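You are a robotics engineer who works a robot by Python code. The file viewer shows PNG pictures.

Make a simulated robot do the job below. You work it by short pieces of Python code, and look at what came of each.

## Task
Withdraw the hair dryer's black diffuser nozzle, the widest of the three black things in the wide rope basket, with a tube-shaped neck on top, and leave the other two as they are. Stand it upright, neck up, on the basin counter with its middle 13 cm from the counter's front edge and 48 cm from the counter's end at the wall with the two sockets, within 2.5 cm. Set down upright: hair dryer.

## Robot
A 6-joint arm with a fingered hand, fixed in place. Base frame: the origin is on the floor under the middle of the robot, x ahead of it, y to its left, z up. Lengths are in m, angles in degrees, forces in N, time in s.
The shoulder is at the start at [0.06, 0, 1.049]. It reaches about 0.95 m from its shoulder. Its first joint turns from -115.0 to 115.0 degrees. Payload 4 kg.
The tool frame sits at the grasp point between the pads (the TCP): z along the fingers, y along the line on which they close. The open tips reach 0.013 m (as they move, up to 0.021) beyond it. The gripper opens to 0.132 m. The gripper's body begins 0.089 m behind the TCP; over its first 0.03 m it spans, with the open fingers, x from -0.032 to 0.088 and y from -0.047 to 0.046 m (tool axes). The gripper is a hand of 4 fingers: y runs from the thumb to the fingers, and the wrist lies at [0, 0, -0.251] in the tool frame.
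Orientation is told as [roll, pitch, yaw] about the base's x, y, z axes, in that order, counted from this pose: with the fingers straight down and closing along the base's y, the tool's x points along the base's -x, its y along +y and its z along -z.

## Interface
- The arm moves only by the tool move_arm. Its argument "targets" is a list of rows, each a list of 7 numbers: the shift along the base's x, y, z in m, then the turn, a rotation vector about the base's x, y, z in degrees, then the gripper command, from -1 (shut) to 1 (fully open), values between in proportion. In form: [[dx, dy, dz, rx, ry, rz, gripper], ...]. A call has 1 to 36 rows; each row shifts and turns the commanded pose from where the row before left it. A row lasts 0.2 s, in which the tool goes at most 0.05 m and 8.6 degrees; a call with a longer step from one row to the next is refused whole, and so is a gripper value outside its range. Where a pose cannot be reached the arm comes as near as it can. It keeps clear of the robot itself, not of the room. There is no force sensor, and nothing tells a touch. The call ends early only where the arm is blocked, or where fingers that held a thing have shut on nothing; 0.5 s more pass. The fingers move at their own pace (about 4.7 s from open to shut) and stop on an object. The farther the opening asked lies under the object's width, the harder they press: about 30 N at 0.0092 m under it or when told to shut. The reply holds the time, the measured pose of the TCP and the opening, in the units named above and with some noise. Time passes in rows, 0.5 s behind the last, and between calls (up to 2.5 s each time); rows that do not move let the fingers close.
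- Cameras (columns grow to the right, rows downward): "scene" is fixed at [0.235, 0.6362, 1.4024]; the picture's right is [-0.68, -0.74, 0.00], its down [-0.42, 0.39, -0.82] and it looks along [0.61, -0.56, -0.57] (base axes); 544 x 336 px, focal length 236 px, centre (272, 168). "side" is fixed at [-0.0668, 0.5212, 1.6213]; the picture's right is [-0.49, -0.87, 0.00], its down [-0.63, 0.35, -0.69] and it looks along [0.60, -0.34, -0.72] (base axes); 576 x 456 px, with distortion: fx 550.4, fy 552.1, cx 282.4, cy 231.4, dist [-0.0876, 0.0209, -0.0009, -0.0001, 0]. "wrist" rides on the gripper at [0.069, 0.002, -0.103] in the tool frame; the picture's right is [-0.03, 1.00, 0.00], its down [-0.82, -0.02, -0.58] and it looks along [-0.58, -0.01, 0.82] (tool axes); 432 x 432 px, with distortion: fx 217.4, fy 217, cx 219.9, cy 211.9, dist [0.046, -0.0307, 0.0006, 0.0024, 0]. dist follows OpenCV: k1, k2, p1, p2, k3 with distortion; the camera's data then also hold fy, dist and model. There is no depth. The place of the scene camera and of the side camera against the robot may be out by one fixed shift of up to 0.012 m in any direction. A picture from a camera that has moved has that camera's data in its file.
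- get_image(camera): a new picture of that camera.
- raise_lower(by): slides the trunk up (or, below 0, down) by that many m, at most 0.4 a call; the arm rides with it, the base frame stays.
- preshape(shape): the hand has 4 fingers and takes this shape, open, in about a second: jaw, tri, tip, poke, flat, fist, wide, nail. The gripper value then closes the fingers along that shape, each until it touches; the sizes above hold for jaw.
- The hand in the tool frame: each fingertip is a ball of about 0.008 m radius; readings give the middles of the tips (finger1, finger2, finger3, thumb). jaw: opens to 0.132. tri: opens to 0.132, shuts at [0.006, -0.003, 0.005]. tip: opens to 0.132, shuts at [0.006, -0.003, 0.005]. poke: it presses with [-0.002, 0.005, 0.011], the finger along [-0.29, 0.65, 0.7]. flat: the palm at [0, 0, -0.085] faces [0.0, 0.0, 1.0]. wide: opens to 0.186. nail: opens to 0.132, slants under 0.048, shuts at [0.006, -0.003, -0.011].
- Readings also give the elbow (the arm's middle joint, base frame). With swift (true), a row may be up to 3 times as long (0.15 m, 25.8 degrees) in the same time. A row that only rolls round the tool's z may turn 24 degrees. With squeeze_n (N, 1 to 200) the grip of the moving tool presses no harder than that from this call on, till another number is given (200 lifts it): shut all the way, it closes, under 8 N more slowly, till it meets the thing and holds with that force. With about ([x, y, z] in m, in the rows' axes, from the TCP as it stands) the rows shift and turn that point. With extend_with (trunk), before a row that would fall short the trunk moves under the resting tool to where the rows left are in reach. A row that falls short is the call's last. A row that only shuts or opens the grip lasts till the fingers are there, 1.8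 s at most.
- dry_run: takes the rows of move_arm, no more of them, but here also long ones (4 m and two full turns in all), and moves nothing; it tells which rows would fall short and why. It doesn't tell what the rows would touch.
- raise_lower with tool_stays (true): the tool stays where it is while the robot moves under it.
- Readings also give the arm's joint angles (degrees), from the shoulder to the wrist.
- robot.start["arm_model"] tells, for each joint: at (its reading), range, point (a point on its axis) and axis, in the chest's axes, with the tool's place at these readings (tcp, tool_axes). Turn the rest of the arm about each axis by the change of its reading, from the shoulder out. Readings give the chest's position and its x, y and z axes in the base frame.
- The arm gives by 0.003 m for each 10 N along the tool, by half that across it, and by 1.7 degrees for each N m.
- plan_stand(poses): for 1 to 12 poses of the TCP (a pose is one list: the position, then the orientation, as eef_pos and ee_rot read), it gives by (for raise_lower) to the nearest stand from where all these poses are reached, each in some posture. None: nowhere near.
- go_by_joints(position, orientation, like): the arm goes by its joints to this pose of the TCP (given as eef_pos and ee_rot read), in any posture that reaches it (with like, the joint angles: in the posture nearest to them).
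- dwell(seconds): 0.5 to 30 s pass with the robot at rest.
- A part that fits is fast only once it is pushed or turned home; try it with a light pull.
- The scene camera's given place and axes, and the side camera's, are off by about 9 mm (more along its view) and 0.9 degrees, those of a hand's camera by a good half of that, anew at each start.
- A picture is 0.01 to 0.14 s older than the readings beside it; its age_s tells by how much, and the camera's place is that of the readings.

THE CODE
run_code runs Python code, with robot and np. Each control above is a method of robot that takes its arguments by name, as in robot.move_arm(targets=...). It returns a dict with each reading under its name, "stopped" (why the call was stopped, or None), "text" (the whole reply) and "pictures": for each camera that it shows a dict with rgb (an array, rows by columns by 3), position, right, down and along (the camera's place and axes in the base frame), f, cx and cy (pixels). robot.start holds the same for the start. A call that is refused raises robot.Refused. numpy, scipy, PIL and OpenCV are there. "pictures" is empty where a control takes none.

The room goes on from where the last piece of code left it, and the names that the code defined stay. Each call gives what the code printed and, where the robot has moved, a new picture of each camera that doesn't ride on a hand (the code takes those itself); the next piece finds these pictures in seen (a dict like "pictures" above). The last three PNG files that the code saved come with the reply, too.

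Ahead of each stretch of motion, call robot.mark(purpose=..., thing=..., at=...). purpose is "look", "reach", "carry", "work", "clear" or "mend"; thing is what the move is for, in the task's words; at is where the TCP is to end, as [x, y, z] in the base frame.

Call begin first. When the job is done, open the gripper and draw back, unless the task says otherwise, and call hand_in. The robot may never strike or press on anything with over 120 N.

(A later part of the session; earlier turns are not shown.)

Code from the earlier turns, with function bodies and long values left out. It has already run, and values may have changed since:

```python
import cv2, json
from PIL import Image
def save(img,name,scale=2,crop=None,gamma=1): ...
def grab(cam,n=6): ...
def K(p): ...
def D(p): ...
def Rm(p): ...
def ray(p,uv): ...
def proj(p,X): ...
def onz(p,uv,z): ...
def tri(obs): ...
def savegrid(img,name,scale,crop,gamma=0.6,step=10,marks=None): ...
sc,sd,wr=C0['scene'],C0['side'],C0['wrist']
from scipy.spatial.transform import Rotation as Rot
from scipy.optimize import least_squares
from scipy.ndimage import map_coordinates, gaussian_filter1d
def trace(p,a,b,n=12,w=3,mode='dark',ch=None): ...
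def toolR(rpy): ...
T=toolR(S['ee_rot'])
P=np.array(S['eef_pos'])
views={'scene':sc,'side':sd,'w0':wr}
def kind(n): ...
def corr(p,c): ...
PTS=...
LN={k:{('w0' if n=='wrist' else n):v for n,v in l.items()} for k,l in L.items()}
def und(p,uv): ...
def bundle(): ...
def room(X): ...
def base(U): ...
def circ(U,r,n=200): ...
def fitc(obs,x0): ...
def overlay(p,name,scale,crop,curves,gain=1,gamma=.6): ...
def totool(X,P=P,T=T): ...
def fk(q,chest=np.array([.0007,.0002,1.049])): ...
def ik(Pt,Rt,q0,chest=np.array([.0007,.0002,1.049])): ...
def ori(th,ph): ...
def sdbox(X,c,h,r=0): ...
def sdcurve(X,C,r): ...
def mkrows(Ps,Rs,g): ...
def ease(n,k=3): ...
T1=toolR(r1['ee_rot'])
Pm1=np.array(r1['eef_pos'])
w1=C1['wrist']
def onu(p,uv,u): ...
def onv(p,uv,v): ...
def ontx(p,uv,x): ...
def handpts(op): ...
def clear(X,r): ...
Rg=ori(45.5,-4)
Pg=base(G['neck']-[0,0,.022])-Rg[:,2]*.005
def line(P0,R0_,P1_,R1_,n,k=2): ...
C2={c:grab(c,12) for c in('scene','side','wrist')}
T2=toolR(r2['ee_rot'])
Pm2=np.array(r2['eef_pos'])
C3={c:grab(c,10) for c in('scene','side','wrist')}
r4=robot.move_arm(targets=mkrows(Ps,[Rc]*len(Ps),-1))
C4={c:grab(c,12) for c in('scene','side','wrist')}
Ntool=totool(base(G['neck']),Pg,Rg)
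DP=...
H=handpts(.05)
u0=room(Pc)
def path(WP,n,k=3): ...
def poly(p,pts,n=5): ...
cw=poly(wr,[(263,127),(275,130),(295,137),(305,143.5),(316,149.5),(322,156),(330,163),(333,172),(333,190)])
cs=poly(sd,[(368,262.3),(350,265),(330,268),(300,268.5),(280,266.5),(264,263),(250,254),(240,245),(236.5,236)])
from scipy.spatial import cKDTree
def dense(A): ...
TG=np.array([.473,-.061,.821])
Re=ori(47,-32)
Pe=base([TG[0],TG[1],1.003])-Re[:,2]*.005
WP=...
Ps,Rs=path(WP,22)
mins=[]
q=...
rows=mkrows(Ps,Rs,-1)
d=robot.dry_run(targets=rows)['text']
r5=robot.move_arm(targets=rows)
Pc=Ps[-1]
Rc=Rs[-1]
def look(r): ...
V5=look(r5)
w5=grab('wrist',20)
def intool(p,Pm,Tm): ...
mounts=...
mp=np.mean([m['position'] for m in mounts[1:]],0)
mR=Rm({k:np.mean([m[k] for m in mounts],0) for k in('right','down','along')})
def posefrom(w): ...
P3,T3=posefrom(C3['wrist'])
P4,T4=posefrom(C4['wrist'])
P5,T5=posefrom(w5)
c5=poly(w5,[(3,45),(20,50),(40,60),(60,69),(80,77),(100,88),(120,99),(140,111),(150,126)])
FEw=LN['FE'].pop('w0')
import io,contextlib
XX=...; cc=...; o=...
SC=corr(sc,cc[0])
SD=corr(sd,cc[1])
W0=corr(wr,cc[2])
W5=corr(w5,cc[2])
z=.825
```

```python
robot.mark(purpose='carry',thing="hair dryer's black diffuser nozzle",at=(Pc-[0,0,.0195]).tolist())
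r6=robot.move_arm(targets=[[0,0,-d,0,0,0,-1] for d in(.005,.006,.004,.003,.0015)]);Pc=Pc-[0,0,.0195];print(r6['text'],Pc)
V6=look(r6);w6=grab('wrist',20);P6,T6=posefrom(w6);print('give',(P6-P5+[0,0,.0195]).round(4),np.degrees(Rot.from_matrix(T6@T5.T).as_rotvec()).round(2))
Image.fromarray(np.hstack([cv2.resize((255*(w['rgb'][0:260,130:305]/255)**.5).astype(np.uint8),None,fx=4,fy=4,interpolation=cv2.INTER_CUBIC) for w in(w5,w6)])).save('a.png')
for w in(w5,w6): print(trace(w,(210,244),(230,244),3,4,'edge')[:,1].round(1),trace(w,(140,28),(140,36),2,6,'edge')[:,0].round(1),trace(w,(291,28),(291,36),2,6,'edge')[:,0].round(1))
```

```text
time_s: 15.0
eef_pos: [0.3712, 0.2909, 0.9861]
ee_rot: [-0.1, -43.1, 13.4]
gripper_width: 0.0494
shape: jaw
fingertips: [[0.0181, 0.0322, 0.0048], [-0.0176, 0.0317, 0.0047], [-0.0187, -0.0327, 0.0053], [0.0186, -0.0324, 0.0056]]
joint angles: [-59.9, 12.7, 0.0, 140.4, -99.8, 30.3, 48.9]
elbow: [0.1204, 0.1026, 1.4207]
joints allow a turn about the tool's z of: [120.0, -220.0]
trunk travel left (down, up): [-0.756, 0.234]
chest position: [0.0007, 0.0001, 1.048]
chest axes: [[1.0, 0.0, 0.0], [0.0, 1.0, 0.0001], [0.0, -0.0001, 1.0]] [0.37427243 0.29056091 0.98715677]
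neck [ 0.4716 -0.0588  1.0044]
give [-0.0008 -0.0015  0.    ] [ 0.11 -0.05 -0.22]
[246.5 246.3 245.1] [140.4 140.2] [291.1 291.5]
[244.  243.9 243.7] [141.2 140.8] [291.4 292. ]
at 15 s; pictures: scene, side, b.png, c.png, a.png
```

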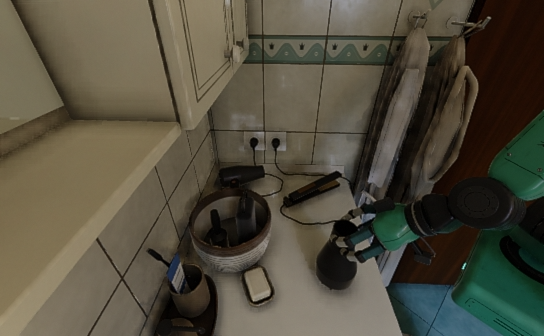

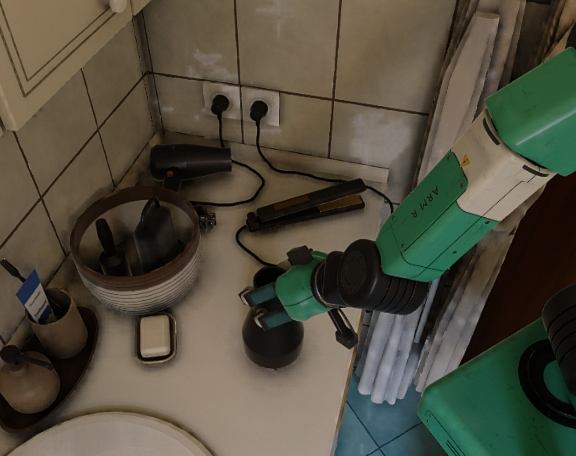

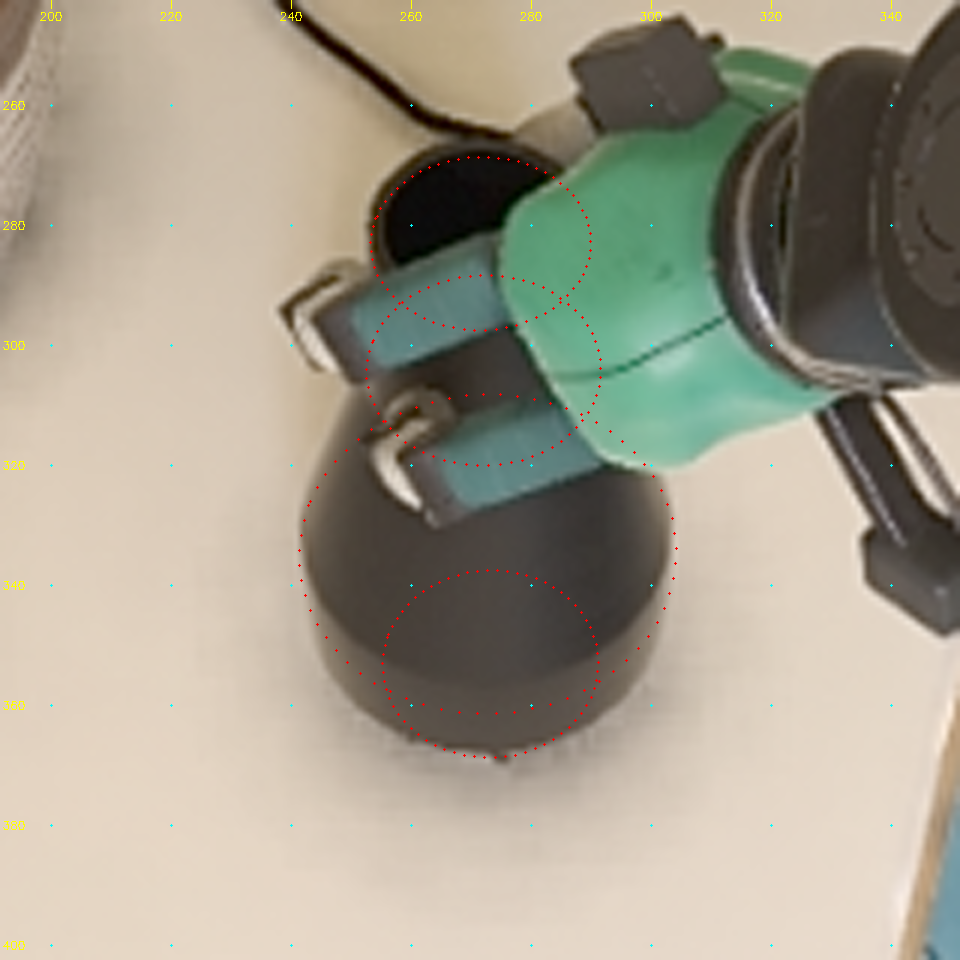

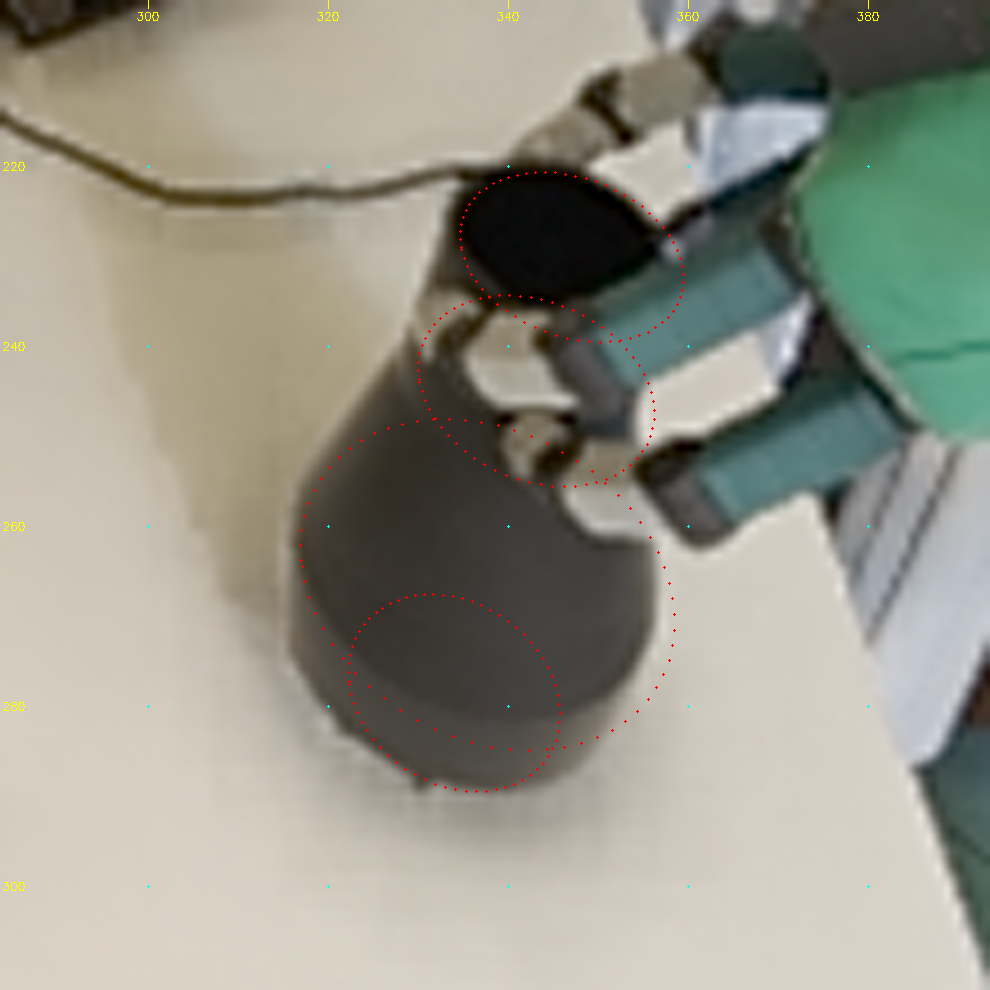

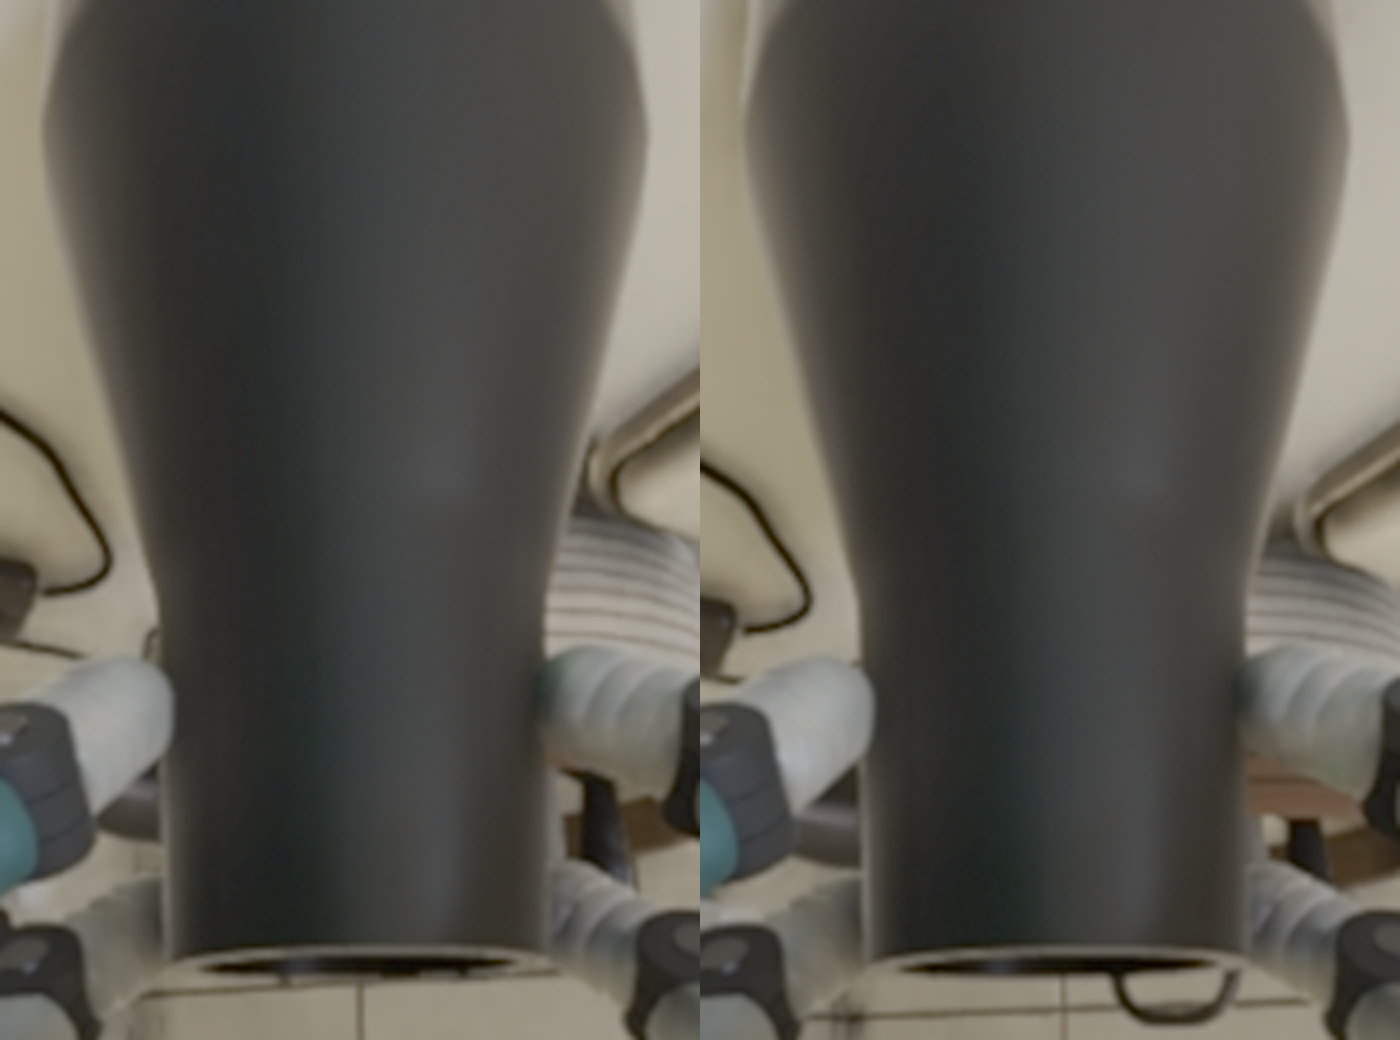

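```python
def shift(a,b,box,init,aff=False):
    A=(a.mean(2)/255)**.6;B=(b.mean(2)/255)**.6;ys,xs=np.mgrid[box[1]:box[3],box[0]:box[2]];cx,cy=xs.mean(),ys.mean();t=A[ys,xs]
    def res(x): return (x[3]*map_coordinates(B,[ys+x[1]+x[2]*(ys-cy),xs+x[0]+x[2]*(xs-cx)],order=1)+x[4]-t).ravel()
    return least_squares(res,[init[0]+.1,init[1]+.1,0,1,0]).x[:3].round(3)
for nm,box,X in[('bowl',(236,330,308,368),base([.474,-.035,.87])),('hand',(275,255,330,313),P5+T5@np.array([-.01,.03,-.11])),('box',(286,236,314,255),P5+T5@np.array([-.05,0,-.115]))]:
    e=proj(SD,X-[0,0,.0195])[0]-proj(SD,X)[0];print(nm,proj(SD,X)[0].round(0),'expected',e.round(2),'seen',shift(V5['side']['rgb'],V6['side']['rgb'],box,e))
for nm,box,X in[('bowl',(313,260,361,288),base([.474,-.035,.87])),('hand',(372,205,410,246),P5+T5@np.array([-.01,.03,-.11]))]:
    e=proj(SC,X-[0,0,.0195])[0]-proj(SC,X)[0];print(nm,proj(SC,X)[0].round(0),'expected',e.round(2),'seen',shift(V5['scene']['rgb'],V6['scene']['rgb'],box,e))
print('in hand',shift(w5['rgb'],w6['rgb'],(182,230,256,241),(0,0)),shift(C4['wrist']['rgb'],w5['rgb'],(182,230,256,241),(0,0)))
Image.fromarray(np.vstack([cv2.resize((255*(w['side']['rgb'][y:y+30,245:305]/255)**.6).astype(np.uint8),None,fx=16,fy=16,interpolation=cv2.INTER_CUBIC) for w,y in((V5,348),(V6,354))])).save('a.png')
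```

```text
bowl [267. 347.] expected [0.25 6.56] seen [ 0.183  6.366 -0.032]
hand [291. 283.] expected [-0.18  9.87] seen [-0.223  8.79  -0.022]
box [294. 241.] expected [-0.25 10.67] seen [-0.09   9.164 -0.027]
bowl [338. 275.] expected [-1.28  4.51] seen [-1.495  4.407 -0.033]
hand [390. 223.] expected [-3.13  7.59] seen [-2.796  6.29  -0.012]
in hand [-0.116  0.18  -0.016] [-3.844  0.345 -0.114]
at 15 s; pictures: a.png
```

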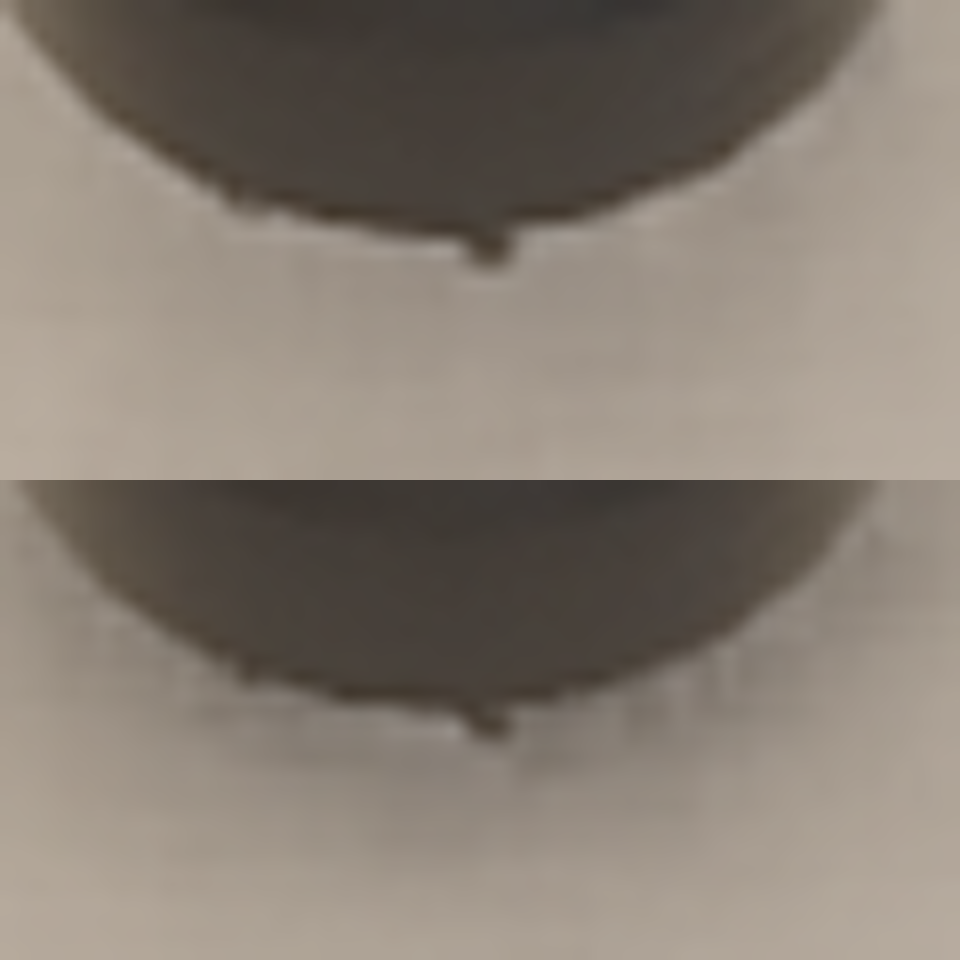

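```python
feat=[((102,136),('z',.831)),((135,148),('z',.835)),((35,133),('z',.845)),((152,142),('z',.825)),((333,86),('z',.845)),((350,100),('z',.845)),((326,150),('z',.835)),((372,192),('z',.93)),((397,193),('z',.93)),((10,168),('v',-.551)),((162,332),('u',.895)),((221,345),('u',.895)),((60,243),('v',-.551)),((9,241),('v',-.551))]
Xs=[];Us=[]
for (x,y),(k,val) in feat:
    X=onz(W5,(x,y),val) if k=='z' else base((onu if k=='u' else onv)(W5,(x,y),val))
    e=proj(W5,X+[0,0,.0195])[0]-(x,y);s_=shift(w5['rgb'],w6['rgb'],(x-7,y-7,x+8,y+8),e);print((x,y),np.linalg.norm(X-W5['position']).round(2),e.round(2),(s_[:2]-e).round(2))
    if (x,y)!=(60,243): Xs.append(X);Us.append(np.array([x,y])+s_[:2])
Xs=np.array(Xs);Us=np.array(Us)
s_=least_squares(lambda c:np.r_[(proj(corr(W5,c),Xs)-Us).ravel()],np.zeros(6),loss='soft_l1',f_scale=.2,x_scale=.01)
Wn=corr(W5,s_.x);dR=Rm(Wn).T@Rm(W5);print('camera',(Wn['position']-W5['position']).round(4),np.degrees(Rot.from_matrix(dR).as_rotvec()).round(2),'tcp',(Wn['position']+dR@(P5-W5['position'])-P5).round(4),s_.fun.round(1))
```

```text
(102, 136) 0.44 [-1.06 10.66] [ 0.25 -0.25]
(135, 148) 0.45 [-0.64  9.86] [ 0.38 -0.36]
(35, 133) 0.45 [-2.07 11.76] [ 0.3  -0.44]
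(152, 142) 0.44 [-0.47  9.83] [ 0.52 -0.3 ]
(333, 86) 0.32 [ 1.98 15.07] [ 0.7  -1.77]
(350, 100) 0.35 [ 2.08 13.97] [ 0.81 -1.46]
(326, 150) 0.48 [1.11 9.45] [ 1.76 -1.17]
(372, 192) 0.45 [ 1.86 11.26] [3.   8.22]
(397, 193) 0.49 [ 2.08 11.04] [-1.34 -1.74]
(10, 168) 0.6 [-1.82  9.47] [0.65 0.05]
(162, 332) 0.8 [-0.27  6.99] [ 0.78 -0.08]
(221, 345) 0.67 [0.15 8.52] [ 0.71 -0.06]
(60, 243) 0.6 [-1.22  9.02] [ 4.45 -0.31]
(9, 241) 0.58 [-1.79 10.5 ] [0.1  0.11]
camera [ 0.001  -0.0001 -0.0184] [ 0.11  0.07 -0.13] tcp [ 0.0011 -0.0003 -0.0185] [ 0.1 -0.1 -0.1 -0.   0.   0.2 -0.2 -0.1  0.1  0.1  0.  -0.1 -1.1  0.3
 -1.9 -9.3  2.5  0.7 -0.2 -0.  -0.   0.1  0.2 -0.   0.5 -0.1]
at 15 s; pictures: none, as the robot has not moved
```

```python
back=-Rc[:,2].copy();back[2]=0;back/=np.linalg.norm(back)
Pf=Pc+back*.06+[0,0,.12]
Ps,Rs=line(Pc,Rc,Pf,Rc,6)
ret=mkrows(Ps,Rs,1);d=robot.dry_run(targets=ret)['text'];print(d);assert 'every row is in reach' in d
robot.mark(purpose='clear',thing="hair dryer's black diffuser nozzle",at=Pf.tolist())
r7=robot.move_arm(targets=[[0,0,0,0,0,0,.25]]);print(r7['gripper_width'],r7['eef_pos'],r7['stopped'])
assert r7['gripper_width']>.07
r8=robot.move_arm(targets=ret);print(r8['text'],r8['stopped']);Pc=Pf
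C8={c:grab(c,14) for c in('scene','side','wrist')};V8={c:corr(C8[c],cc[i]) for i,c in enumerate(('scene','side','wrist'))}
cur=[circ([.473,-.060,1.007-h],rr) for h,rr in[(0,.026),(.127,.05),(.185,.033)]]
overlay(V8['wrist'],'a.png',2,(0,0,432,432),cur,1.3)
overlay(V8['side'],'b.png',3.5,(50,130,400,400),cur,1.2)
Image.fromarray(cv2.resize(np.clip(np.abs(C8['side']['rgb']*np.median(sd['rgb']/(C8['side']['rgb']+1e-3))-sd['rgb'])*6,0,255).astype(np.uint8),None,fx=2,fy=2)).save('c.png')
```

```text
every row is in reach
fingertips at the last pose, as now bent (base frame): [[0.297, 0.306, 1.09], [0.323, 0.312, 1.115], [0.338, 0.249, 1.115], [0.311, 0.244, 1.089]]
0.0809 [0.3727, 0.2906, 0.9864] None
time_s: 17.9
eef_pos: [0.314, 0.279, 1.1068]
ee_rot: [-0.1, -42.9, 13.1]
gripper_width: 0.1318
shape: jaw
fingertips: [[0.0178, 0.074, 0.0051], [-0.0182, 0.0743, 0.0052], [-0.0178, -0.0748, 0.0051], [0.0186, -0.0745, 0.0067]]
joint angles: [-70.2, -6.5, 0.0, 133.1, -57.4, 43.0, 7.4]
elbow: [0.0592, -0.0082, 1.4414]
joints allow a turn about the tool's z of: [160.0, -180.0]
trunk travel left (down, up): [-0.756, 0.234]
chest position: [0.0007, 0.0004, 1.0479]
chest axes: [[1.0, 0.0, -0.0001], [0.0, 1.0, -0.0002], [0.0001, 0.0002, 1.0]] None
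at 18 s; pictures: scene, side, a.png, b.png, c.png
```

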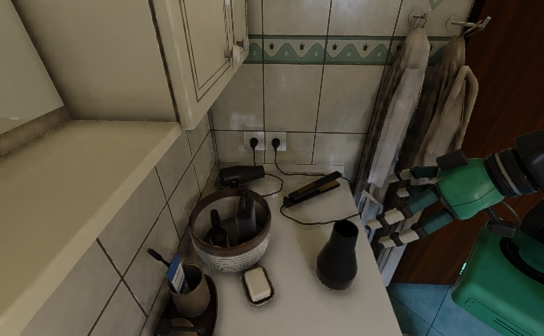

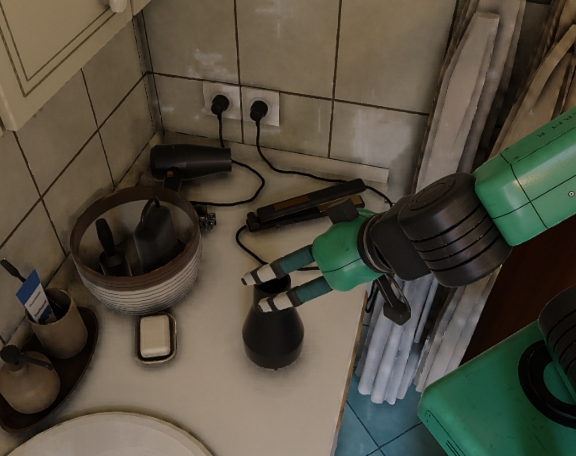

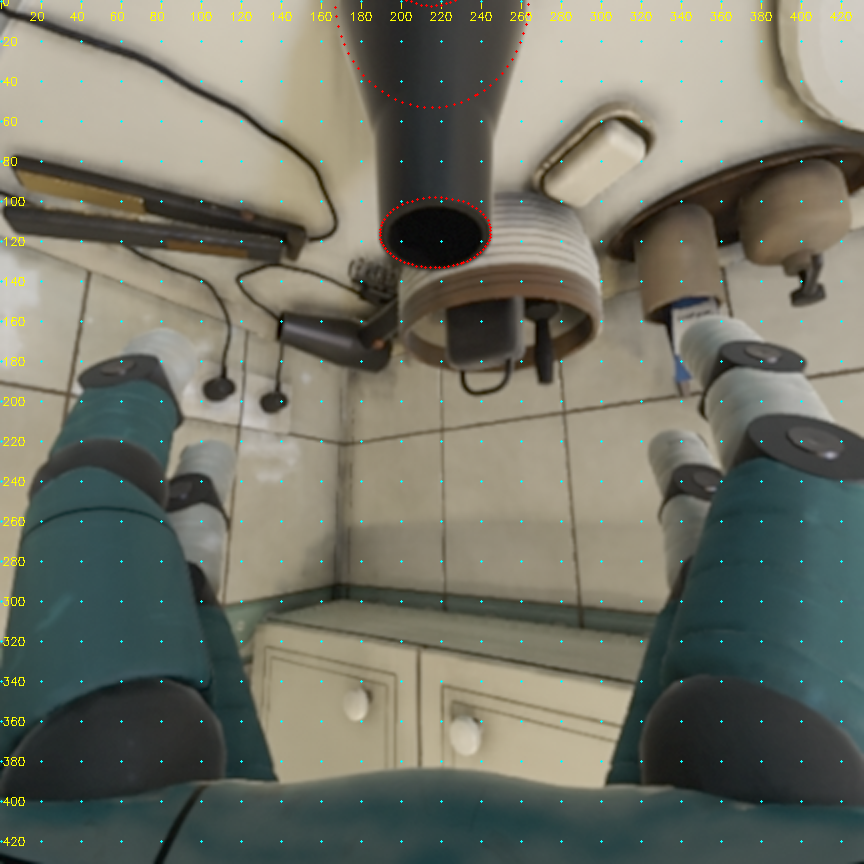

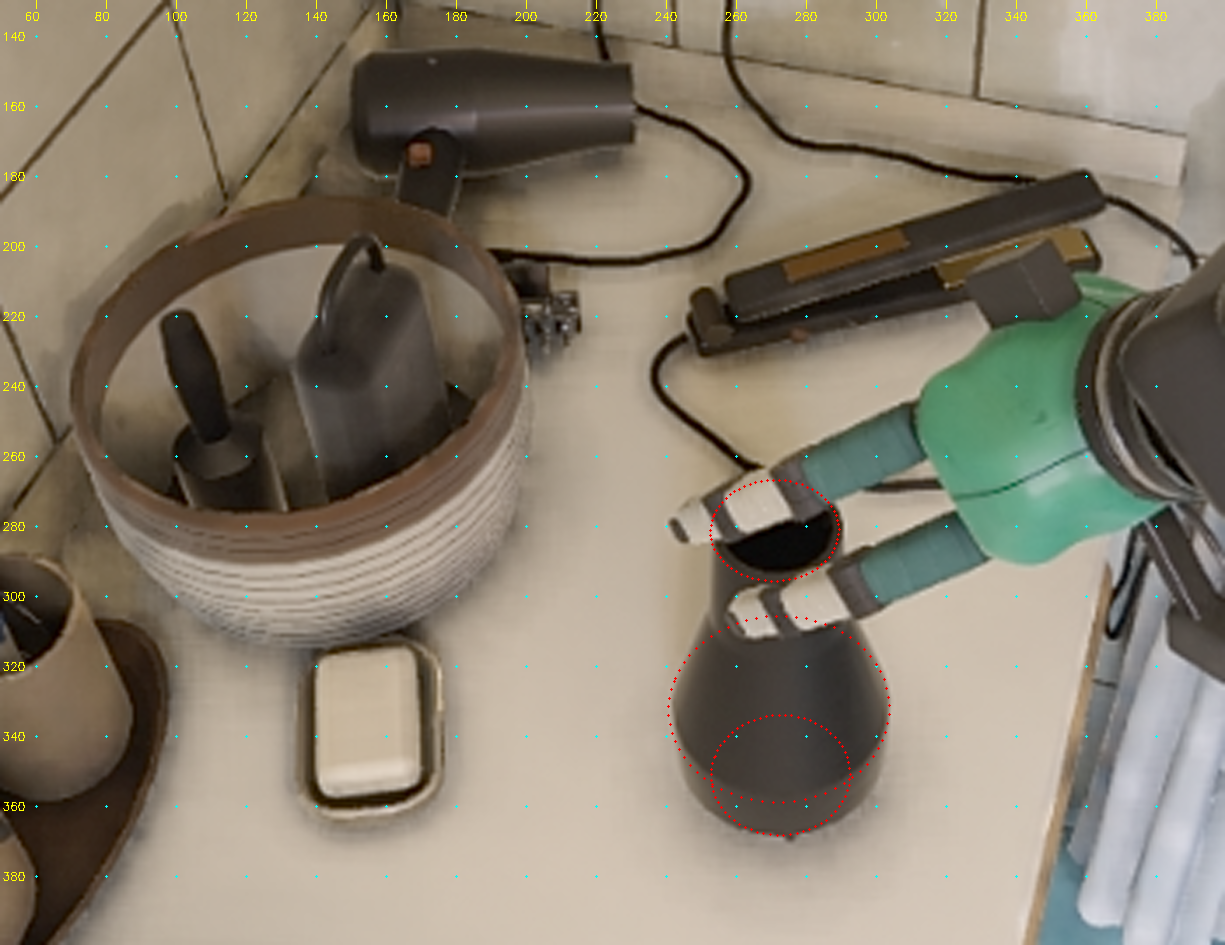

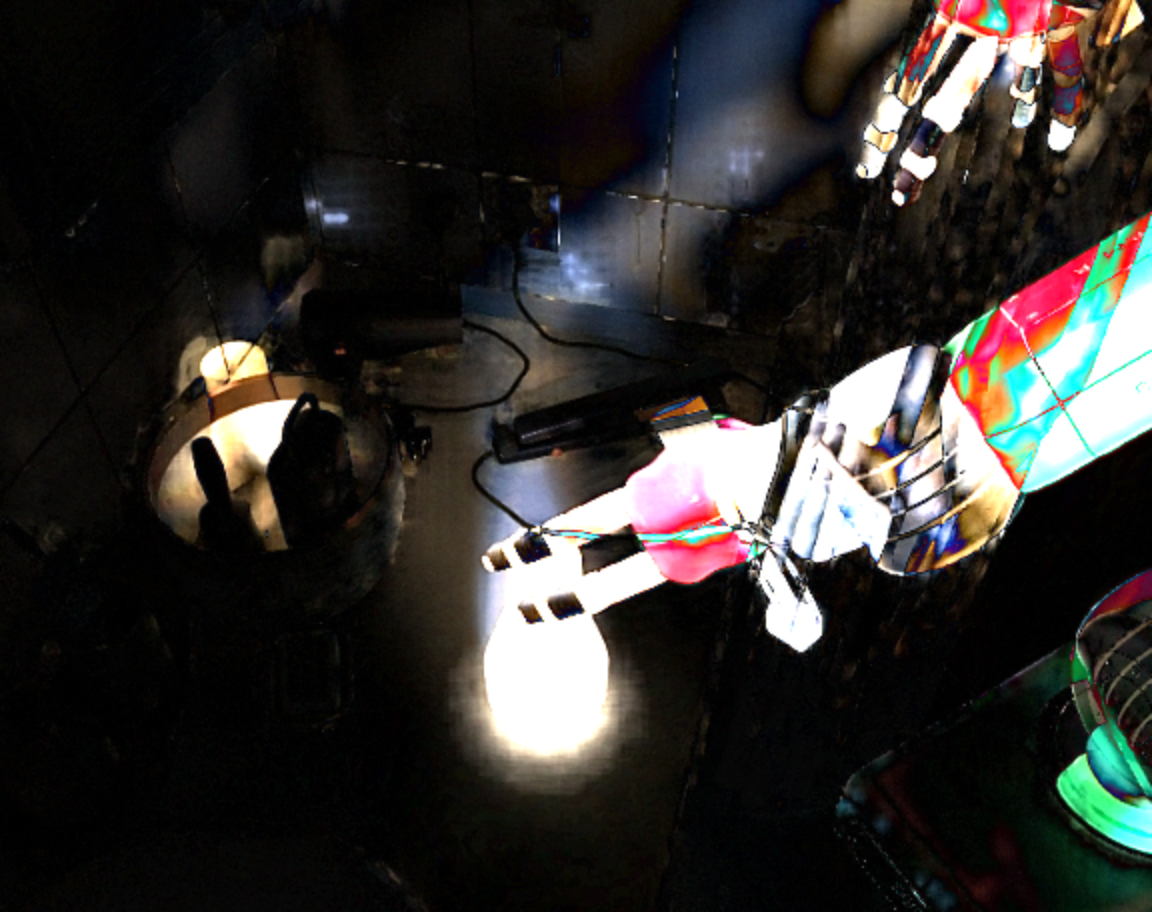

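Request:
hand_in()

```text
Handed in.
```

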